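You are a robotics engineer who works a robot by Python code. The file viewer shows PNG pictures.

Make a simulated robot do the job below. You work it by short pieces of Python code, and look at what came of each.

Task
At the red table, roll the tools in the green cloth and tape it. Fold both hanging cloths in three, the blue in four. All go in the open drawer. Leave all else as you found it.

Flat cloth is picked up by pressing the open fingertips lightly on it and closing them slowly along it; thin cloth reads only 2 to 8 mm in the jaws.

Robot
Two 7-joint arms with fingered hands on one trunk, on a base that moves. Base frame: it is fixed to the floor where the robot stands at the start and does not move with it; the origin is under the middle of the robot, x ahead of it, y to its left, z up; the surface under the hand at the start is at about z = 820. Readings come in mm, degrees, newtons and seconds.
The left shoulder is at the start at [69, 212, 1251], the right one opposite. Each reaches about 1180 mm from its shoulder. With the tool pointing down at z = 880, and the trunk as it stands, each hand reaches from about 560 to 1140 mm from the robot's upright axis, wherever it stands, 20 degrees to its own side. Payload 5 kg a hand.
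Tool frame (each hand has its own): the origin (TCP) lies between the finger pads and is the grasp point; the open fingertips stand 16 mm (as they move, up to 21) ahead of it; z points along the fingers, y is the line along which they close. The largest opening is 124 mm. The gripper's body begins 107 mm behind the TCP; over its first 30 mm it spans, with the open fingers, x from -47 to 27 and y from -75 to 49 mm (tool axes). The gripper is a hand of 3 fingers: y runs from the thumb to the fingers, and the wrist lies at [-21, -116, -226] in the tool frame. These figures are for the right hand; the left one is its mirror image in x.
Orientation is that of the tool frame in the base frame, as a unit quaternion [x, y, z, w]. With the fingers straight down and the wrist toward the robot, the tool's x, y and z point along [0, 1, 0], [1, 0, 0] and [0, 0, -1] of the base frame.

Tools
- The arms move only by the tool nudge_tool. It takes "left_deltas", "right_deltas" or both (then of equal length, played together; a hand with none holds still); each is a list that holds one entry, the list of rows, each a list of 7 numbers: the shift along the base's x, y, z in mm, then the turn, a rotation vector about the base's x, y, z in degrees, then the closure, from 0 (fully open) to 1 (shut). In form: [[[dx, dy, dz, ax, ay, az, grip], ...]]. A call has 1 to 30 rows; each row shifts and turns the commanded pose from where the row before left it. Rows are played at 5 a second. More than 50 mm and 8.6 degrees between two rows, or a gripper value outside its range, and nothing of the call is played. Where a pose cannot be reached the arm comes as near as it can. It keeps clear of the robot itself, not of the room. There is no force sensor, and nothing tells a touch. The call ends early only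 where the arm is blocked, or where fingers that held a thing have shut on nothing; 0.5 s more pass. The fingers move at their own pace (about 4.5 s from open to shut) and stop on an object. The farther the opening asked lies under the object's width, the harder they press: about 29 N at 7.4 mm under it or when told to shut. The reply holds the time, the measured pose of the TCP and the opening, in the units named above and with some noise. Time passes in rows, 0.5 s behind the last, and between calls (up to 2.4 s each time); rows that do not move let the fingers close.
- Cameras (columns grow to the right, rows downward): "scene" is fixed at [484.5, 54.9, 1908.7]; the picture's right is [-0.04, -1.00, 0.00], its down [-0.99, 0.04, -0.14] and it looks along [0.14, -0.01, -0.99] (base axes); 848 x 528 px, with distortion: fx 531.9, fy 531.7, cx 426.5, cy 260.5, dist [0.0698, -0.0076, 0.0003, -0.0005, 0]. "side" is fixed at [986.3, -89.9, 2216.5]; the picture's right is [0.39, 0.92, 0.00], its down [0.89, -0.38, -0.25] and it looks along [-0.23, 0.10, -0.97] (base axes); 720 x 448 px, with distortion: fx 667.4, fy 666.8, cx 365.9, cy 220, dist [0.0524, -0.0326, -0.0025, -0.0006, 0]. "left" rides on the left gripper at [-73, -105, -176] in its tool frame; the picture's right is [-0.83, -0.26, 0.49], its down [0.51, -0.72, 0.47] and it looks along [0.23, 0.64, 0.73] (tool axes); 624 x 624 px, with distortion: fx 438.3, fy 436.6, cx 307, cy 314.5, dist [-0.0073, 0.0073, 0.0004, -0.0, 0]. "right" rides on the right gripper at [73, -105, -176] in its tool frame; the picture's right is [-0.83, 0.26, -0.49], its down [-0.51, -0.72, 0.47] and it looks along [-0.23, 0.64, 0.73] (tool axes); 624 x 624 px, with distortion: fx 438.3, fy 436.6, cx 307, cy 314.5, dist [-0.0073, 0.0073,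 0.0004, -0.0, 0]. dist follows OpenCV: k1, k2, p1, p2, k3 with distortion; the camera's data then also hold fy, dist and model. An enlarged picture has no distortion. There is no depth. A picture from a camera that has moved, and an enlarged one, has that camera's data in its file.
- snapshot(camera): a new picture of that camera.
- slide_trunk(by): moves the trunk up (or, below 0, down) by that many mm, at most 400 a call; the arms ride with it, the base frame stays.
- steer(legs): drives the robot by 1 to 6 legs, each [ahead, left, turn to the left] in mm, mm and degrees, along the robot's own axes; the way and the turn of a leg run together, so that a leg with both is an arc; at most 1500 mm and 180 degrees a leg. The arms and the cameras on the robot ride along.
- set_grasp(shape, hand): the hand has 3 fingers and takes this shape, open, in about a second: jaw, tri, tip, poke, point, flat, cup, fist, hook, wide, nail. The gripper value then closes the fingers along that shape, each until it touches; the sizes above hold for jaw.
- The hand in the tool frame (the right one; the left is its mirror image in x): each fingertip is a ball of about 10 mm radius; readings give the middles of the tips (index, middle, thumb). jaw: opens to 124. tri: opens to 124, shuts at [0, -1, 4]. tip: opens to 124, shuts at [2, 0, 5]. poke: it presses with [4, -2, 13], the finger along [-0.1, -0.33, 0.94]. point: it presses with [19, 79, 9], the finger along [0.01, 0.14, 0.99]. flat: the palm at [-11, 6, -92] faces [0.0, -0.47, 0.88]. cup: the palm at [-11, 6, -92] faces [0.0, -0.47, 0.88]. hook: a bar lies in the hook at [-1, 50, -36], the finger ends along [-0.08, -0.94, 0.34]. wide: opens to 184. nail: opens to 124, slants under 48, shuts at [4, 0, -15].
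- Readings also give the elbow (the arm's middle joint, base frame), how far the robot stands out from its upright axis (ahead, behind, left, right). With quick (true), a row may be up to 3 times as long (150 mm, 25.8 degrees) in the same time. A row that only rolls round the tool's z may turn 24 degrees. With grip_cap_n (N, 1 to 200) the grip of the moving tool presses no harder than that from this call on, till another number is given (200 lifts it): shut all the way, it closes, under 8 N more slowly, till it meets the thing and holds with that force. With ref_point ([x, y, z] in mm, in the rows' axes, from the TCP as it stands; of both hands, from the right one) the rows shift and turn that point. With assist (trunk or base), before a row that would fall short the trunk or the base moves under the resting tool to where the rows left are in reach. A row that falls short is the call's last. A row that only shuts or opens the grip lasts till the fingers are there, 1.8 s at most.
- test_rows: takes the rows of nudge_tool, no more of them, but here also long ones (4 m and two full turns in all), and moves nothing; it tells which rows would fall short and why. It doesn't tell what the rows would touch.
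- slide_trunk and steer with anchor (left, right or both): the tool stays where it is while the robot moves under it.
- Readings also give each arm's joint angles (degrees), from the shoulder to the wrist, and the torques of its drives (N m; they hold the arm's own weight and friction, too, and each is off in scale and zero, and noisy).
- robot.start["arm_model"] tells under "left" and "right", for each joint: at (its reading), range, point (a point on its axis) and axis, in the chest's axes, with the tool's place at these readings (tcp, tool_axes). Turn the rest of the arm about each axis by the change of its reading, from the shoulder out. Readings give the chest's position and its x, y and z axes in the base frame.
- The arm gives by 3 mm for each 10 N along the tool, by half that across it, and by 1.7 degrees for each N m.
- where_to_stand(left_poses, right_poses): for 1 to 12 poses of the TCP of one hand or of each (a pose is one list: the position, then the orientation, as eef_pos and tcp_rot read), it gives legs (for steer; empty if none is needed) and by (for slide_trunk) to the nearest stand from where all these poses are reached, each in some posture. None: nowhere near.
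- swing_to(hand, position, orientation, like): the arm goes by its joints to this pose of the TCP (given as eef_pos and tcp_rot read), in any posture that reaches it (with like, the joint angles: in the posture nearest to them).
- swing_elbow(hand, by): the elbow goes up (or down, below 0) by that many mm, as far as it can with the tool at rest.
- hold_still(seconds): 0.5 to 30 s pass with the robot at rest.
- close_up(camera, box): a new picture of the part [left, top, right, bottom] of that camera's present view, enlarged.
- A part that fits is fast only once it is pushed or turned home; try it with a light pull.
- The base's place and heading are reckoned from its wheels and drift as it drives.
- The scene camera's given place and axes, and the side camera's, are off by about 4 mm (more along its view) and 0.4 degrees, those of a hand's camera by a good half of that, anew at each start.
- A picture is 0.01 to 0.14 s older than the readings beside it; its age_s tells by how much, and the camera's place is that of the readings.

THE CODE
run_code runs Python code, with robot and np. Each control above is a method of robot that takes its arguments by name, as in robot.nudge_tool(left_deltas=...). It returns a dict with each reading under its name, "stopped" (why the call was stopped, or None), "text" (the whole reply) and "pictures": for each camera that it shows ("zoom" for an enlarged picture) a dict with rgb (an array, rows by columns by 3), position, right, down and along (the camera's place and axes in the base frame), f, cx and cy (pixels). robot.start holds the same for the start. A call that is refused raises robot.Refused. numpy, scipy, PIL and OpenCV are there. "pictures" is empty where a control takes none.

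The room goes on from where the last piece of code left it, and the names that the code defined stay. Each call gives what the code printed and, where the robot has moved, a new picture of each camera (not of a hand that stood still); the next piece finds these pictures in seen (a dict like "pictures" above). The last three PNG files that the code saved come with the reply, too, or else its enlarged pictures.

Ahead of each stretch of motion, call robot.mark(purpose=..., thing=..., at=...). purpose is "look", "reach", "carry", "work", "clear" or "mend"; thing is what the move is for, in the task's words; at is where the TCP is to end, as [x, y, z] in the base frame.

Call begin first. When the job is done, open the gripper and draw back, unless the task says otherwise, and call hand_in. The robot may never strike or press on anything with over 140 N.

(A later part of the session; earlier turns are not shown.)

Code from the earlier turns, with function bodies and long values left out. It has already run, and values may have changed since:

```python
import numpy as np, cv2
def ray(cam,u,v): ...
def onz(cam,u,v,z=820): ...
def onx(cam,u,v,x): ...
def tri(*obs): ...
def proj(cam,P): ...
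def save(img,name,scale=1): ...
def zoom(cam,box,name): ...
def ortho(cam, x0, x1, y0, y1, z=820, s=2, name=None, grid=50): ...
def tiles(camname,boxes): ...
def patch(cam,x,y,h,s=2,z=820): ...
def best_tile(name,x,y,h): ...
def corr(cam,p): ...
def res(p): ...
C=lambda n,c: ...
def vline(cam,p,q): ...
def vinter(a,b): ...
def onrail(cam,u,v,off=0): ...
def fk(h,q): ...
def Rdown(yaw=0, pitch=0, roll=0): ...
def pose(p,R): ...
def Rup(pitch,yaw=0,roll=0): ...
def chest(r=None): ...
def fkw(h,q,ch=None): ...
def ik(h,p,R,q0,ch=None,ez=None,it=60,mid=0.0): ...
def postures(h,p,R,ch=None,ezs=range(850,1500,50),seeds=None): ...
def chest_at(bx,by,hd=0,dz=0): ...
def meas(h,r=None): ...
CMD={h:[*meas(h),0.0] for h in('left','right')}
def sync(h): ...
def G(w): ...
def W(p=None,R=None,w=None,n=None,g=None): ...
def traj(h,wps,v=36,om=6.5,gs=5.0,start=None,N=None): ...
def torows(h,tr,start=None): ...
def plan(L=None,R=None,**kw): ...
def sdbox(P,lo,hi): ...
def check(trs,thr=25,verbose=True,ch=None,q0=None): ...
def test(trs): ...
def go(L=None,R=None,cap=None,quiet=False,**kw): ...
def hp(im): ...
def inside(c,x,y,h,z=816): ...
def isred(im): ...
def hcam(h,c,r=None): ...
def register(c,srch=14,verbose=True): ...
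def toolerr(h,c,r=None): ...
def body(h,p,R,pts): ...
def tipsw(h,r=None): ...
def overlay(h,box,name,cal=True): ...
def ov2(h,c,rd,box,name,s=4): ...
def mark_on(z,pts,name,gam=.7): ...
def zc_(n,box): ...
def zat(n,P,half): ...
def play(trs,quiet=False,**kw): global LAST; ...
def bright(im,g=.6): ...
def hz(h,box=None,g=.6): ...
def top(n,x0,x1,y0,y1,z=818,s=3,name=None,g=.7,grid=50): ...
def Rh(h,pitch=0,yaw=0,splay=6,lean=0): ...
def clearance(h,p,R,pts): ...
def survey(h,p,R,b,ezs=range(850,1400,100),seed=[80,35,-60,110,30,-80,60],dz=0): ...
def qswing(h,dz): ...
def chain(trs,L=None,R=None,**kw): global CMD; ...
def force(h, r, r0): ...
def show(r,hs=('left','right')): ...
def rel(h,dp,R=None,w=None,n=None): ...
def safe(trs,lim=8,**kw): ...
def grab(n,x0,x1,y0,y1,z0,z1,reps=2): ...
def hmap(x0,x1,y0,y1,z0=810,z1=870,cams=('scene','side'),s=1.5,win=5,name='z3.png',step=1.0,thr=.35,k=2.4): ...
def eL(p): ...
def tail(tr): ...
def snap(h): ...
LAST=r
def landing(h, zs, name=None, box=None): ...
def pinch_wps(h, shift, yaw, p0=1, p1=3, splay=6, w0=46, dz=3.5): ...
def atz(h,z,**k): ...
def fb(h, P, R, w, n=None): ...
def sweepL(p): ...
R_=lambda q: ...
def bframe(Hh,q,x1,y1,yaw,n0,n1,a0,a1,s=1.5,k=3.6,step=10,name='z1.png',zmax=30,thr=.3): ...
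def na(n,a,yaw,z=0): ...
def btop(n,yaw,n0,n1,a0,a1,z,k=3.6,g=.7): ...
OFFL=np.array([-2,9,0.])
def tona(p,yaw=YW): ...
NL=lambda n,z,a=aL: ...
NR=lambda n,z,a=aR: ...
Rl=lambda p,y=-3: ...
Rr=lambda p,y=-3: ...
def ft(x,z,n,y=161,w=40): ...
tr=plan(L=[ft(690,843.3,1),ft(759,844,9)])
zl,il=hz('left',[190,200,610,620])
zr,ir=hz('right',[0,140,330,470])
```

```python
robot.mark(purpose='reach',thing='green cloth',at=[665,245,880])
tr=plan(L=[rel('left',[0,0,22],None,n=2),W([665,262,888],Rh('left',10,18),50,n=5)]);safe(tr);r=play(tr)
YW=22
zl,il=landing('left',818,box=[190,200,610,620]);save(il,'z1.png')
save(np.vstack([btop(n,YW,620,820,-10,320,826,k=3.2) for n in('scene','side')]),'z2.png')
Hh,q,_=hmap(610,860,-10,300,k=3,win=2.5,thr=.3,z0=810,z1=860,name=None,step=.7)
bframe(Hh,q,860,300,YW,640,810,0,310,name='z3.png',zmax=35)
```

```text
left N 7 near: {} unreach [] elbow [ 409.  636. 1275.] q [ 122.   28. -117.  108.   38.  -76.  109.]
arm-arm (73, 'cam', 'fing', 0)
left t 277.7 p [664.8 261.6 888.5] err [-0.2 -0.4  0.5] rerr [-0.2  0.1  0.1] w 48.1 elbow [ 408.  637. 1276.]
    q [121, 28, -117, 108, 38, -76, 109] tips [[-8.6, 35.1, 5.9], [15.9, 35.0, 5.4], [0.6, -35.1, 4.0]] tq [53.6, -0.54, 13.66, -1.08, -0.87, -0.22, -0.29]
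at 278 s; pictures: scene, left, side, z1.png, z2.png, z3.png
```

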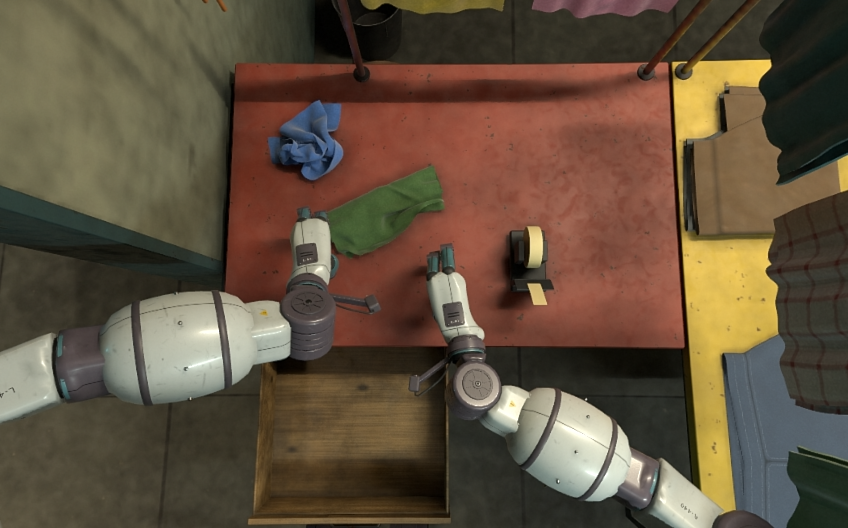

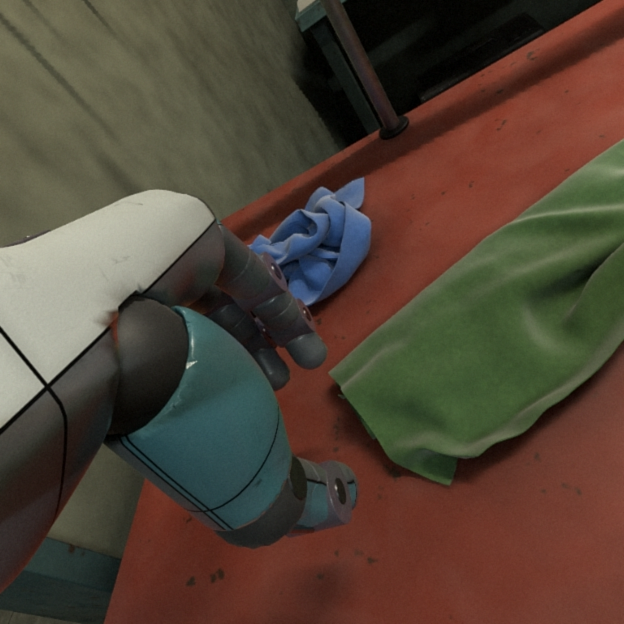

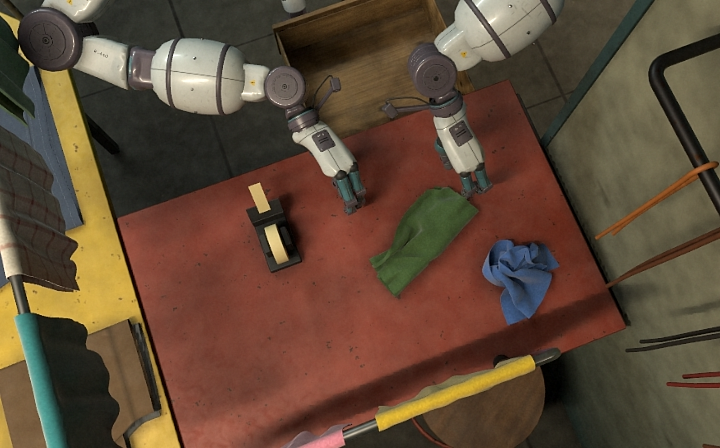

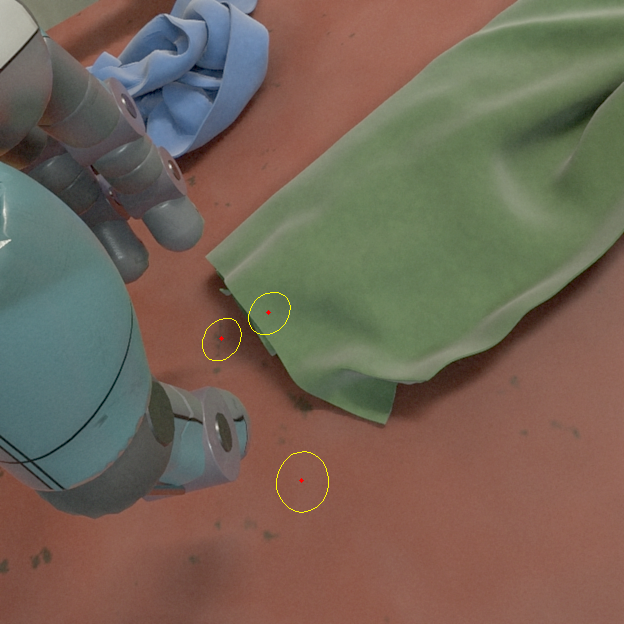

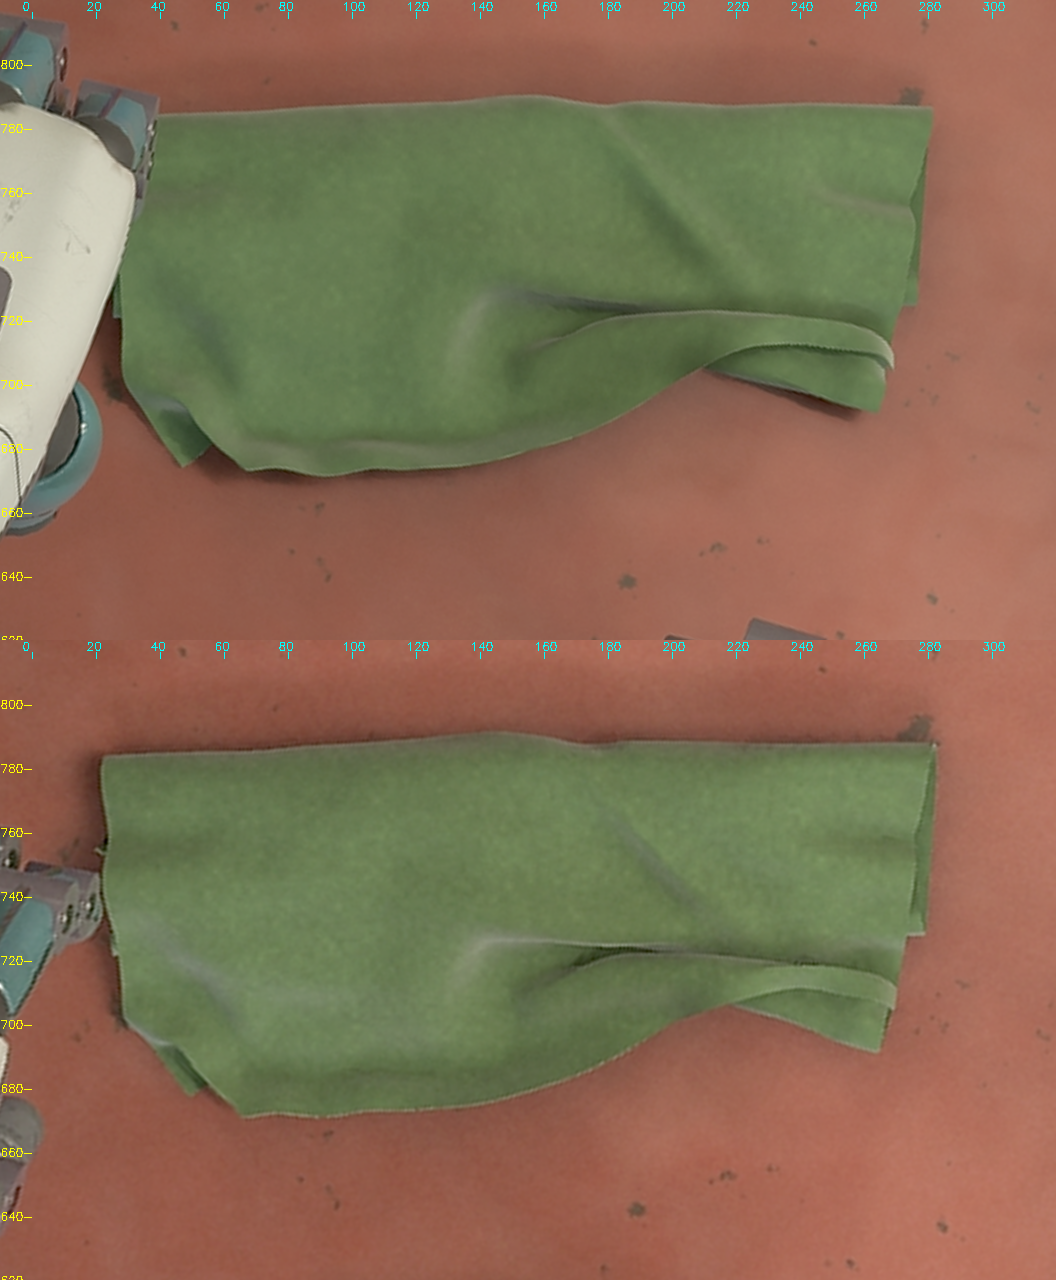

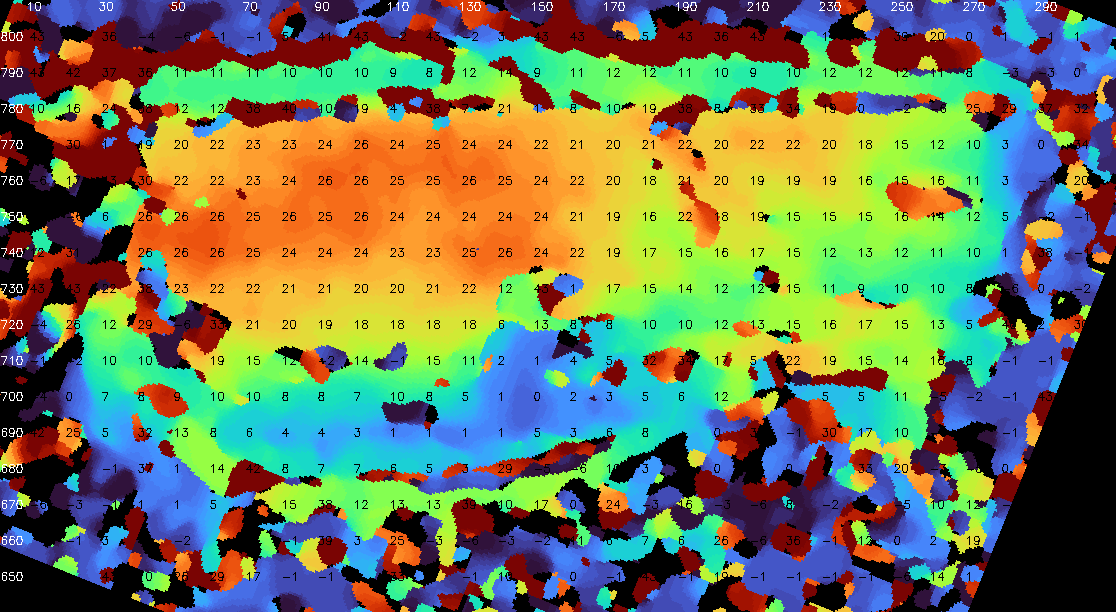

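```python
import inspect
a=btop('scene',22,640,830,0,310,828,k=3.2); b=btop('side',22,640,830,0,310,828,k=3.2)
save(np.vstack([a,b]),'z1.png')
s=robot.snapshot(camera='scene')['pictures']['scene']['rgb']; save(s,'z2.png')
l=robot.snapshot(camera='left')['pictures']['left']['rgb'];r_=robot.snapshot(camera='right')['pictures']['right']['rgb']
save(np.hstack([l,r_]),'z3.png')
```

```text
at 278 s; pictures: z1.png, z2.png, z3.png
```

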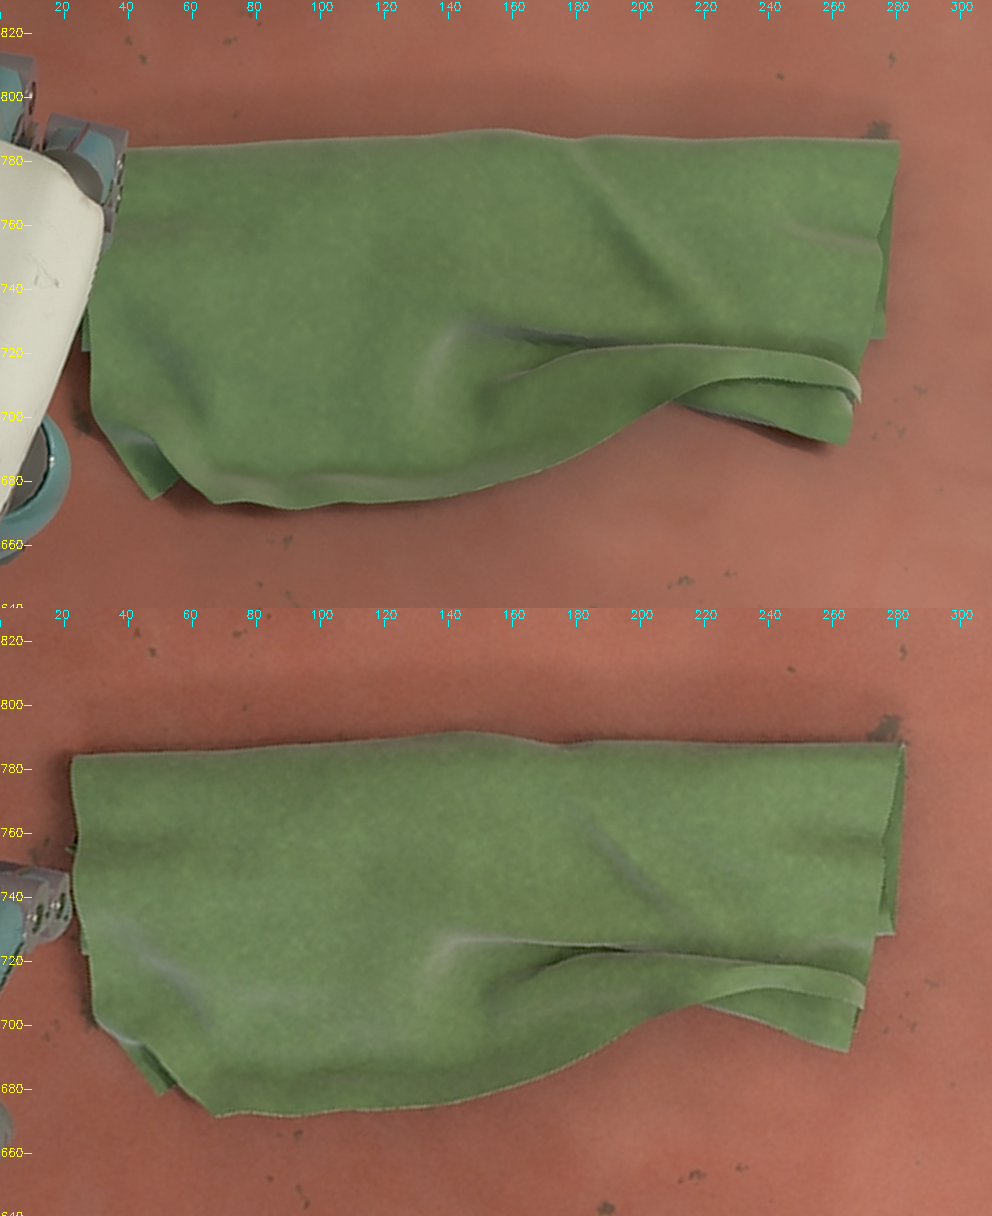

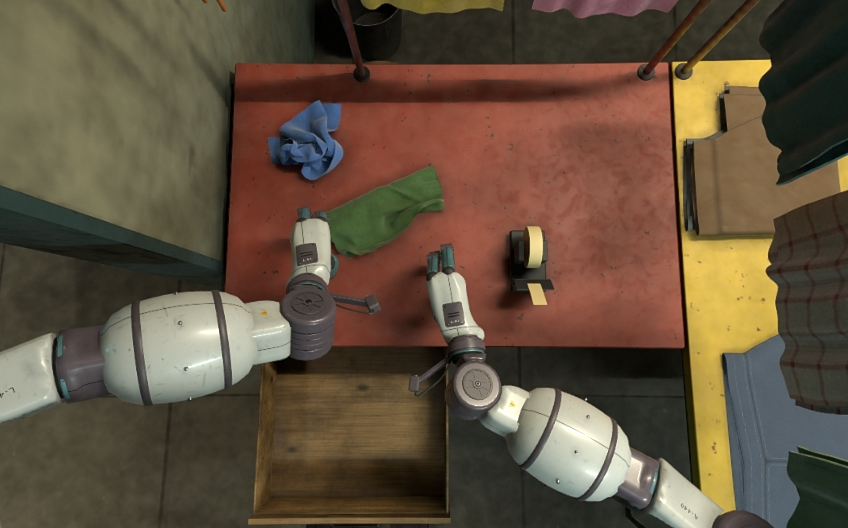

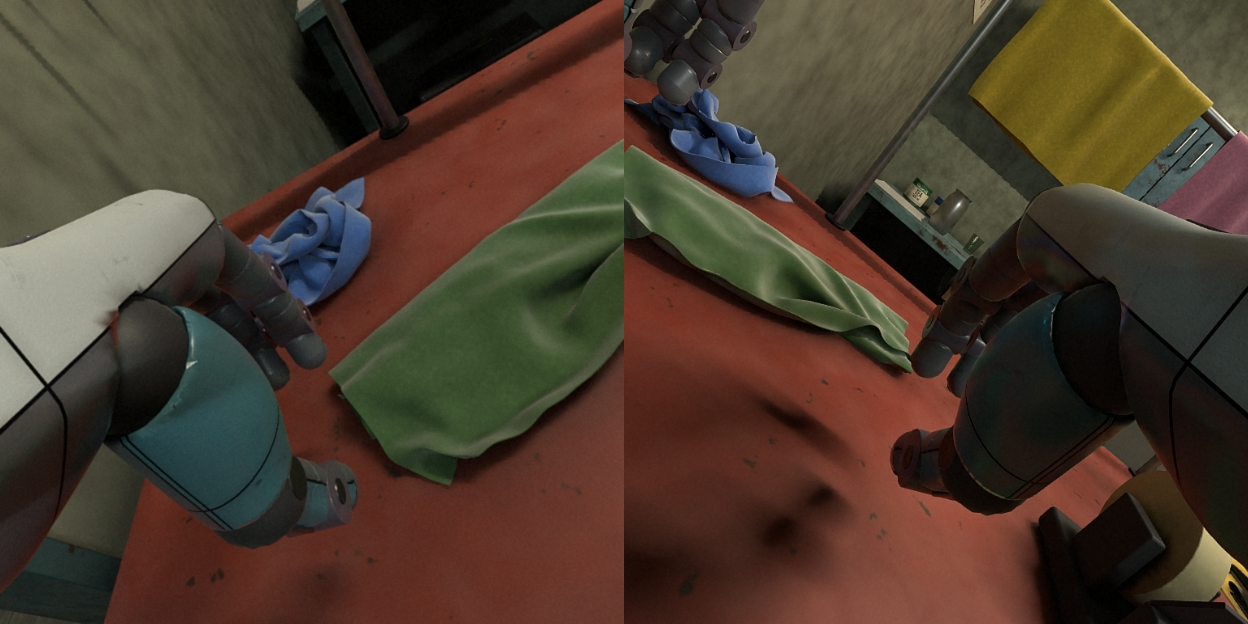

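```python
Hh,q,im=hmap(620,850,0,300,k=3,win=2.5,thr=.3,z0=810,z1=850,name=None)
bframe(Hh,q,850,300,22,660,810,10,300,name='z1.png',zmax=30)
for h in('left','right'):print(h,tona(CMD[h][0]).round(),LAST[h+'_elbow'] if h+'_elbow' in LAST else None)
print([k for k in LAST.keys()])
z,im=hz('right',[0,140,320,460]);save(im,'z2.png')
z,im=hz('left',[280,300,520,540]);save(im,'z3.png')
```

```text
left [708.  96. 888.] [408.0, 636.9, 1276.0]
right [545. 276. 872.] [145.1, -373.9, 1037.9]
['stopped', 'text', 'time', 'left_eef_pos', 'left_tcp_rot', 'left_gripper_width', 'left_shape', 'left_fingertips', 'left_joint angles', 'left_joint torques', 'left_elbow', 'right_eef_pos', 'right_tcp_rot', 'right_gripper_width', 'right_shape', 'right_fingertips', 'right_joint angles', 'right_joint torques', 'right_elbow', "left joints allow a turn about the tool's z of", 'trunk travel left (down, up)', 'robot x, y, heading', 'stands out', 'chest position', 'chest axes', 'pictures']
at 278 s; pictures: z1.png, z2.png, z3.png
```

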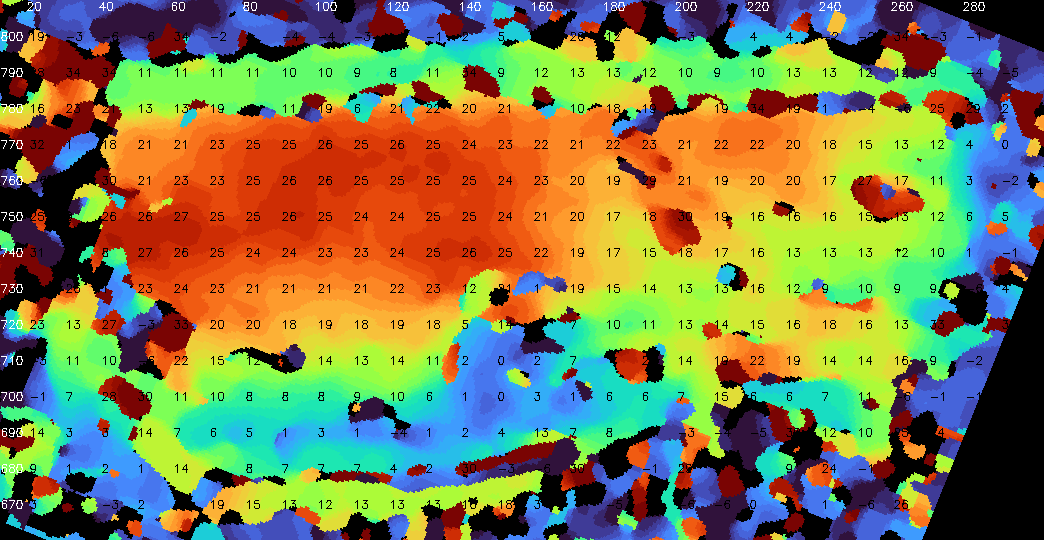

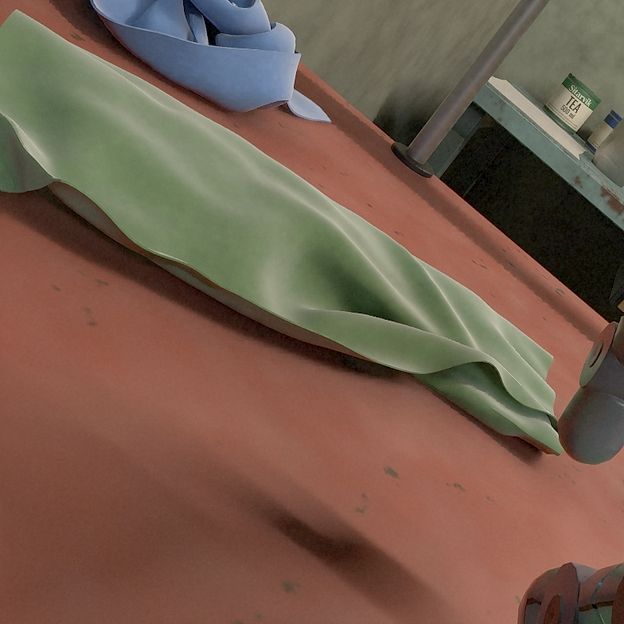

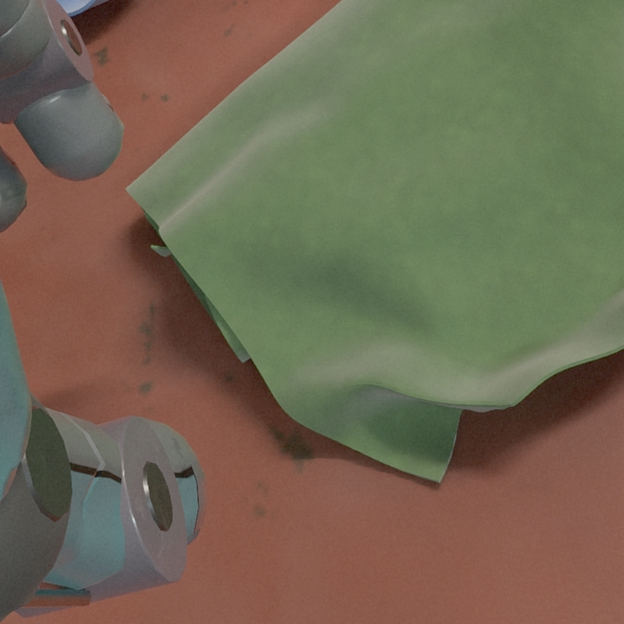

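```python
YW=22
RL=Rh('left',1,22,splay=1,lean=3);RR=Rh('right',1,22,splay=1,lean=3)
print(RL[:,2].round(2),RR[:,2].round(2))
pL=na(728,43,22,872)+OFFL;pR=na(728,254,22,872)
tr=plan(L=[W(pL,RL,34)],R=[W((CMD['right'][0]+pR)/2+[0,0,10],Rh('right',16,10,splay=6),34),W(pR,RR,36)])
check(tr)
```

```text
[ 0.03 -0.04 -1.  ] [-0.    0.05 -1.  ]
left N 8 near: {} unreach [] elbow [ 418.  615. 1257.] q [ 119.   25. -112.   99.   49.  -74.  109.]
right N 8 near: {'sidecloth': (9, 'fore', 0)} unreach [] elbow [ 309. -292. 1116.] q [ 93.  44. -74.  86.  64. -51.  21.]
arm-arm (49, 'cam', 'cam', 5)
at 278 s; pictures: none, as the robot has not moved
```

```python
RL=Rh('left',1,22,splay=1);RR=Rh('right',1,22,splay=1)
pL=na(728,43,22,866)+OFFL;pR=na(728,254,22,868)
robot.mark(purpose='reach',thing='green cloth with the tools',at=[float(v) for v in pR])
tr=safe(plan(L=[W(pL,RL,34)],R=[W((CMD['right'][0]+pR)/2+[0,0,12],Rh('right',16,10,splay=6),34),W(pR,RR,36)]))
r=play(tr)
zl,a=landing('left',818);zr,b=landing('right',820);save(np.hstack([a,b]),'z1.png')
for h in('left','right'):print(h,[tona(t,22).round() for t in tipsw(h)-(OFFL if h=='left' else 0)])
```

```text
left N 8 near: {} unreach [] elbow [ 423.  602. 1257.] q [ 119.   24. -113.   98.   50.  -76.  108.]
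right N 8 near: {'sidecloth': (9, 'fore', 0)} unreach [] elbow [ 311. -290. 1114.] q [ 93.  44. -74.  87.  60. -52.  22.]
arm-arm (35, 'cam', 'cam', 6)
left t 279.8 p [688.9 241.7 865.8] err [-0.2 -0.1 -0.2] rerr [ 0.1  0.  -0.1] w 35.6 elbow [ 423.  602. 1257.]
    q [119, 24, -113, 98, 50, -76, 108] tips [[-7.5, 25.4, 5.9], [15.6, 28.0, 4.9], [0.3, -26.2, 2.9]] tq [56.1, 0.54, 13.67, -1.2, -0.83, -0.1, -0.24]
right t 279.8 p [770.   37.2 867.5] err [-0.1 -0.  -0.5] rerr [ 0.   0.1 -0.2] w 35.1 elbow [ 310. -289. 1110.]
    q [92, 44, -73, 87, 60, -53, 22] tips [[7.7, 26.8, 5.5], [-16.4, 27.7, 4.7], [0.4, -28.5, 3.7]] tq [36.4, 8.37, 15.61, 6.93, -0.14, 1.62, 0.09]
left [array([753.,  51., 860.]), array([756.,  28., 861.]), array([702.,  42., 862.])]
right [array([755., 246., 862.]), array([756., 270., 863.]), array([699., 254., 863.])]
at 280 s; pictures: scene, right, left, side, z1.png
```

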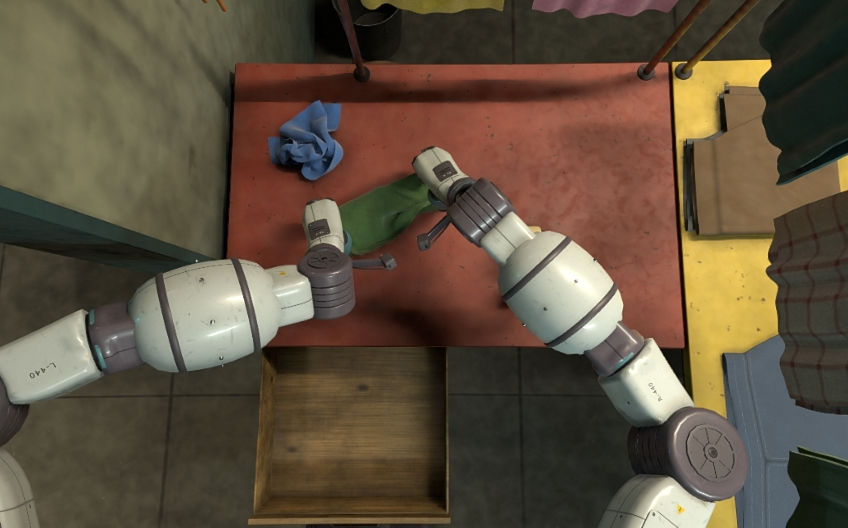

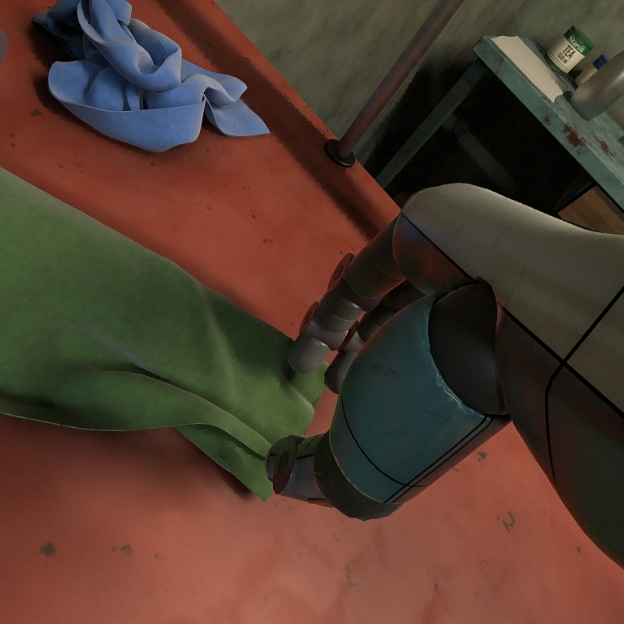

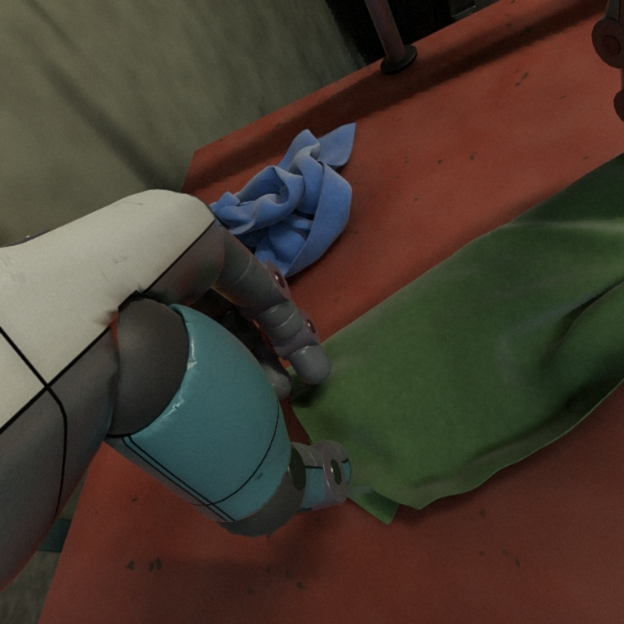

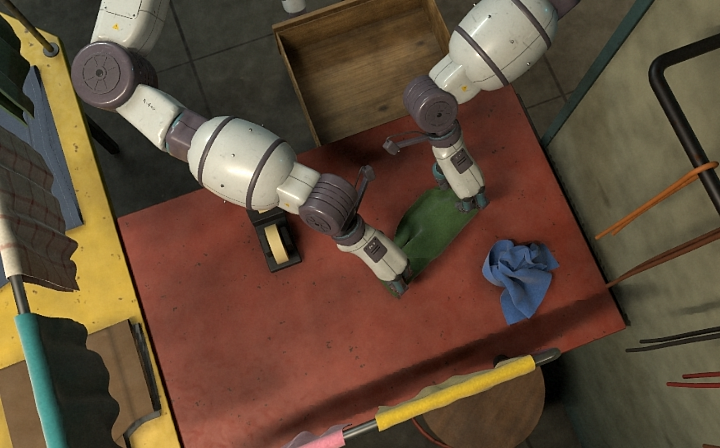

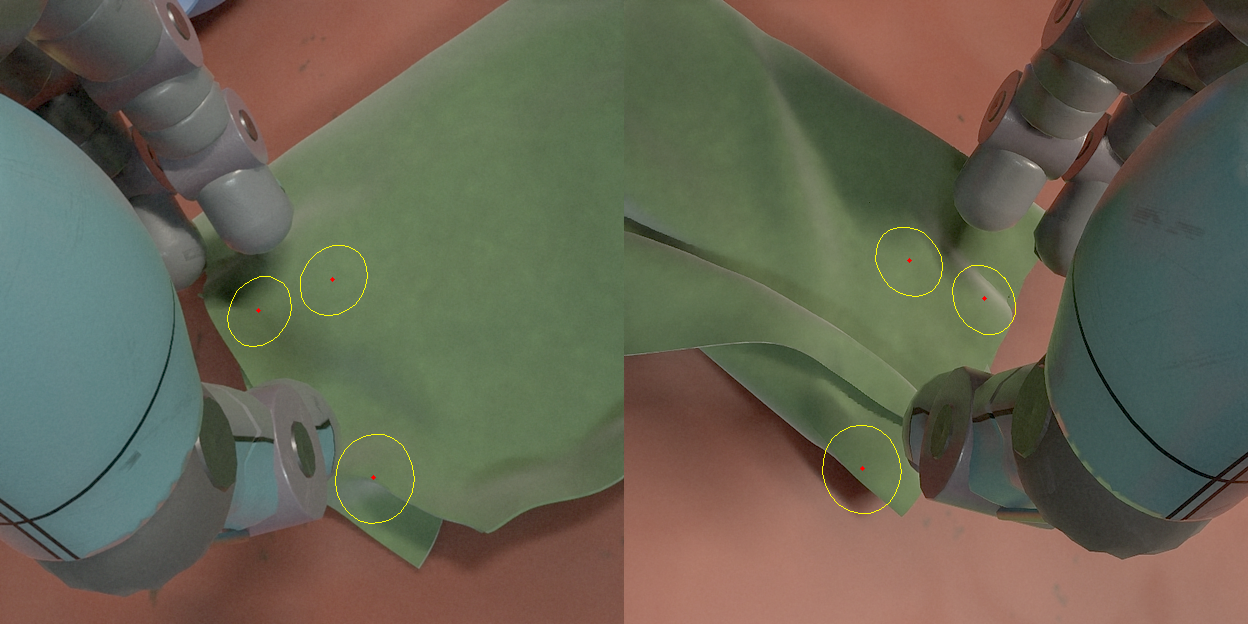

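```python
z,a=hz('right',[150,380,300,530]);z,b=hz('right',[20,300,300,580]);save(np.hstack([a,b]),'z1.png')
z,a=hz('left',[480,220,624,364]);z,b=hz('left',[270,380,430,540]);save(np.hstack([a,b]),'z2.png')
```

```text
at 280 s; pictures: z1.png, z2.png
```

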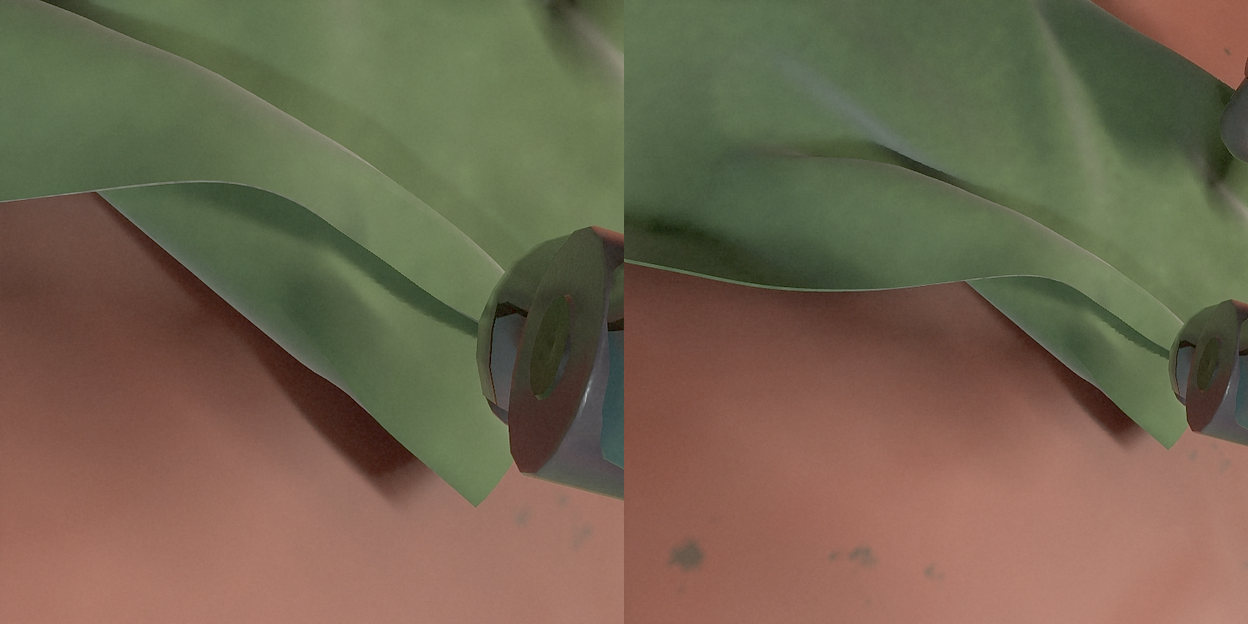

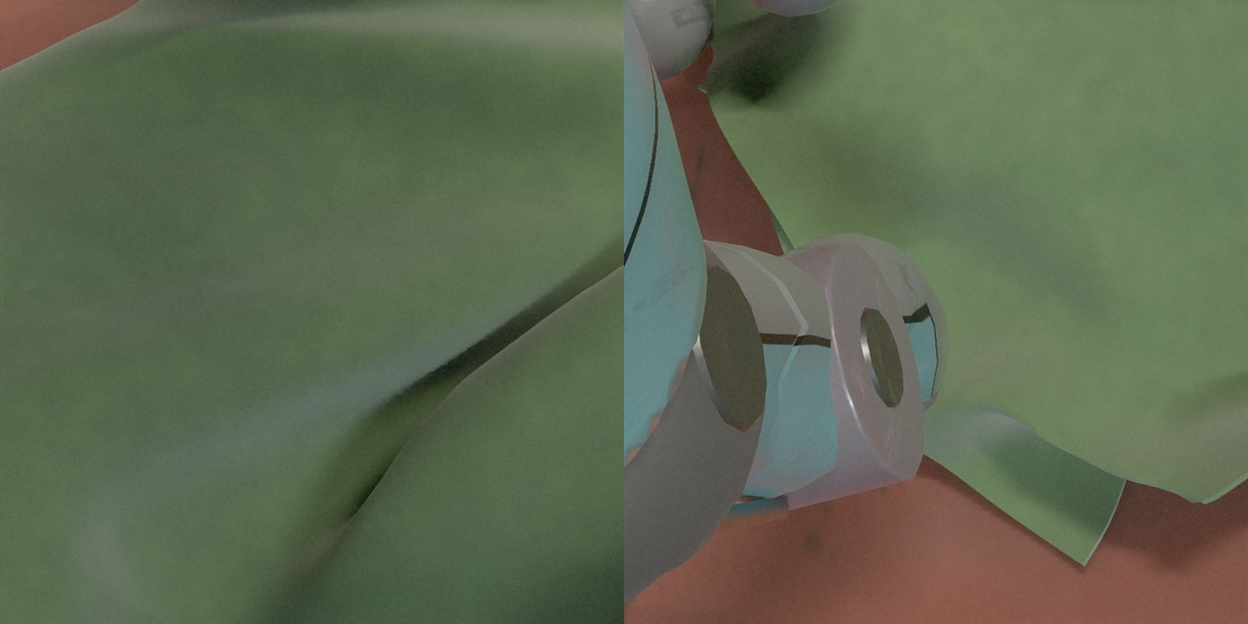

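```python
pL=na(729,42,22,834)+OFFL;pR=na(730.5,253,22,838)
RL=Rh('left',3,22,splay=1);RR=Rh('right',2,22,splay=1)
tr=safe(plan(L=[W(pL+[0,0,10],RL,34,n=2.5),W(pL,RL,34,n=3)],R=[W(pR+[0,0,10],RR,35,n=2.5),W(pR,RR,35,n=3)]))
r=play(tr)
z,a=hz('left',[220,300,440,520]);z,b=hz('right',[180,300,400,520]);save(np.hstack([a,b]),'z1.png')
```

```text
left N 6 near: {} unreach [] elbow [ 426.  595. 1239.] q [ 117.   23. -115.   97.   46.  -75.  111.]
right N 6 near: {} unreach [] elbow [ 308. -286. 1096.] q [ 90.  43. -73.  86.  57. -50.  22.]
arm-arm (38, 'cam', 'cam', 1)
left t 281.5 p [689.3 242.8 834.4] err [-0.4 -0.3  0.4] rerr [-0.2  0.1 -0.1] w 31.7 elbow [ 425.  598. 1235.]
    q [116, 23, -114, 97, 46, -75, 110] tips [[-8.2, 27.0, 4.4], [16.1, 27.5, 5.1], [0.8, -28.0, 4.3]] tq [54.84, 0.15, 13.21, -0.04, -0.62, 0.01, -0.3]
right t 281.5 p [771.6  39.3 838.5] err [-0.5  0.2  0.5] rerr [ 0.1  0.2 -0.2] w 35.1 elbow [ 307. -285. 1094.]
    q [90, 43, -73, 86, 58, -50, 22] tips [[7.7, 26.8, 5.5], [-16.4, 27.7, 4.7], [0.4, -28.5, 3.7]] tq [35.61, 8.93, 15.25, 6.31, -0.12, 1.46, 0.21]
at 281 s; pictures: scene, right, left, side, z1.png
```

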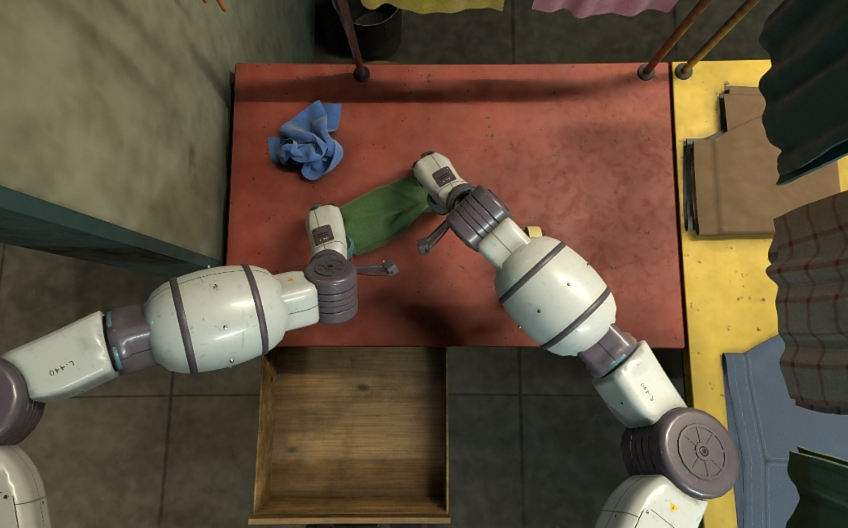

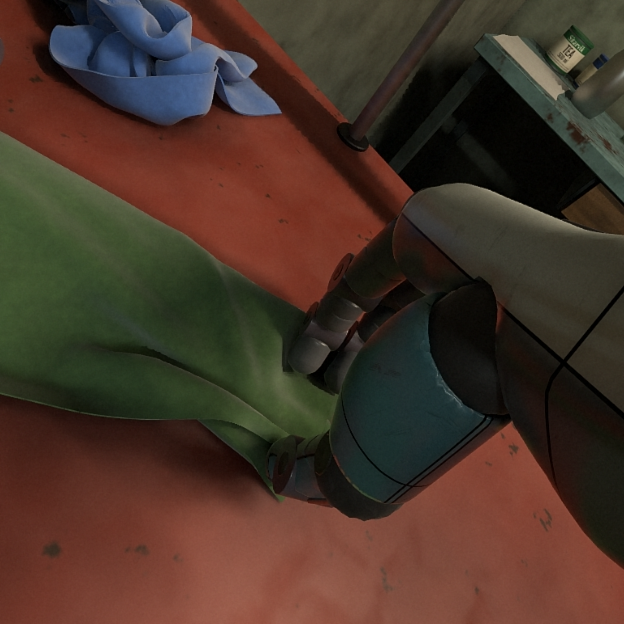

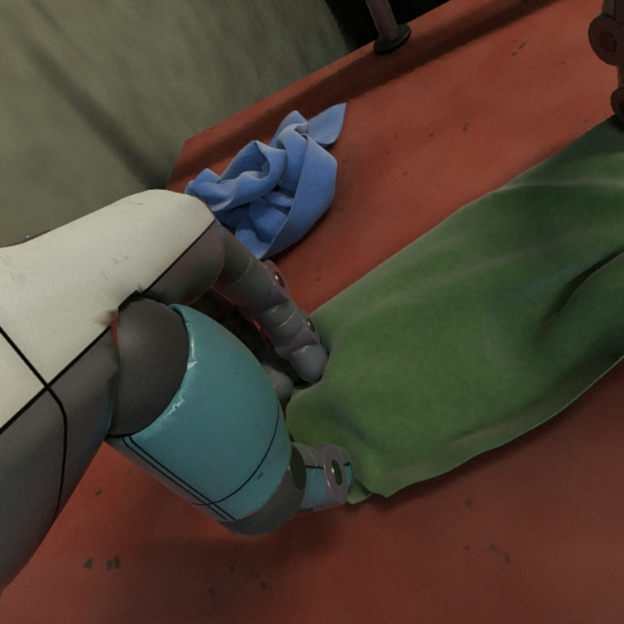

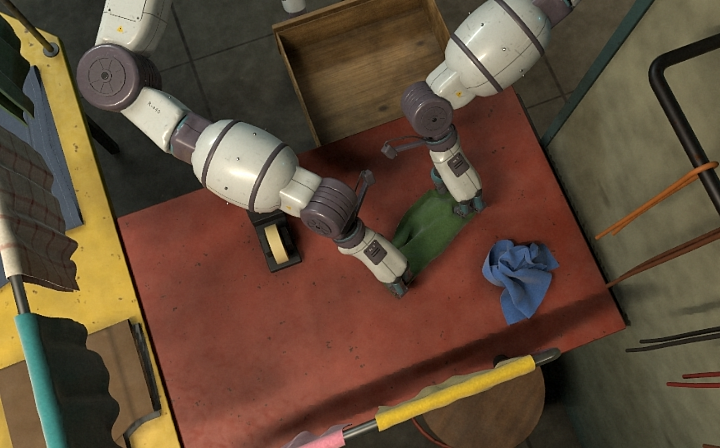

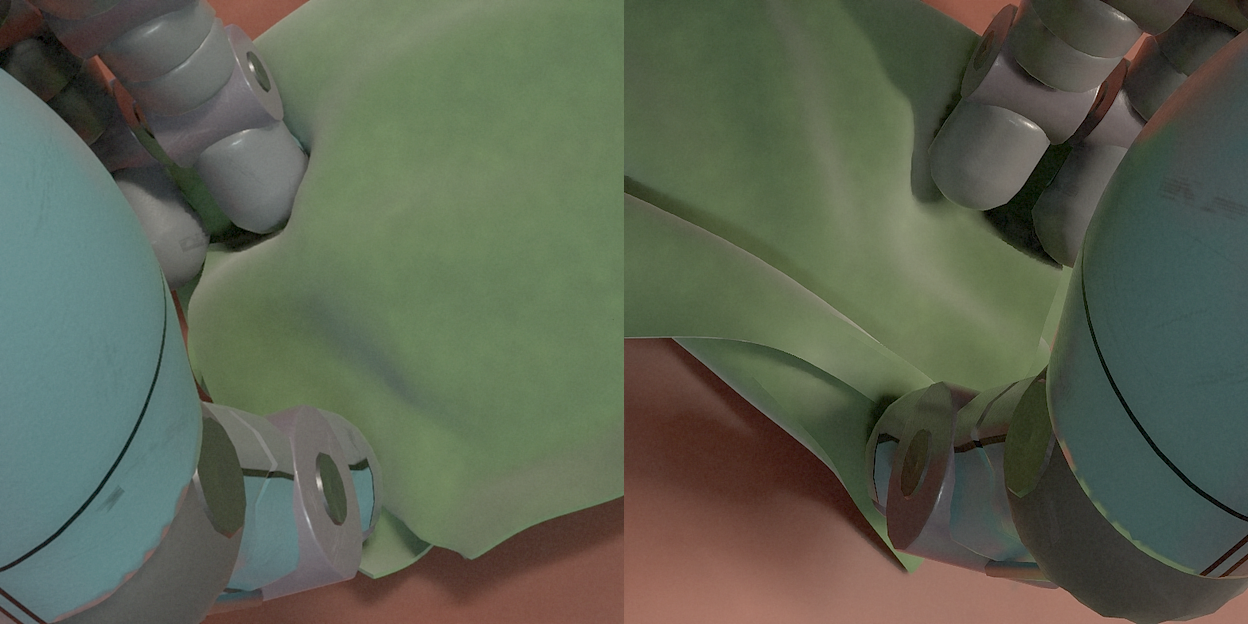

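```python
u=na(1,0,22)
def cl(h,dz0,dz1,shift,p1,yaw=22,splay=1,w0=34):
    c=CMD[h][0];u=na(1,0,yaw)
    return [W(c+[0,0,-dz0],None,w0,n=1.5),W(c+u*shift*.5+[0,0,-dz0-.5*dz1],None,w0/2+1,n=4.5),W(c+u*shift+[0,0,-dz0-dz1],Rh(h,p1,yaw,splay),0,n=5),W(None,None,n=3)]
robot.mark(purpose='work',thing='green cloth with the tools: pinch both ends to roll it over',at=[float(v) for v in CMD['right'][0]])
tr=safe(plan(L=cl('left',3,2,8,4),R=cl('right',4,2,8,4,w0=35)))
r=play(tr)
z,a=hz('left',[220,300,440,520]);z,b=hz('right',[180,300,400,520]);save(np.hstack([a,b]),'z1.png')
```

```text
left N 14 near: {} unreach [] elbow [ 425.  595. 1232.] q [ 116.   23. -115.   96.   44.  -75.  110.]
right N 14 near: {} unreach [] elbow [ 306. -283. 1089.] q [ 89.  43. -73.  85.  56. -48.  23.]
arm-arm (38, 'cam', 'cam', 13)
left t 284.9 p [696.1 246.2 830.8] err [-1.   0.1  1.8] rerr [-0.2 -0.2 -0.1] w 6.0 elbow [ 425.  595. 1235.]
    q [116, 23, -115, 96, 44, -75, 111] tips [[-9.2, 14.3, 4.4], [15.8, 5.2, 2.0], [-1.1, -3.8, 0.2]] tq [52.99, 0.4, 11.8, -0.69, -0.42, -0.07, -0.35]
right t 284.9 p [779.5  42.2 833.9] err [-0.   0.1  1.9] rerr [-0.2 -0.2 -0.1] w 3.9 elbow [ 307. -283. 1092.]
    q [90, 43, -74, 85, 56, -47, 23] tips [[10.5, 11.8, 4.6], [-14.0, 6.0, 2.1], [2.6, -5.0, 1.0]] tq [34.21, 8.83, 13.95, 6.79, 0.04, 1.2, 0.18]
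at 285 s; pictures: scene, right, left, side, z1.png
```

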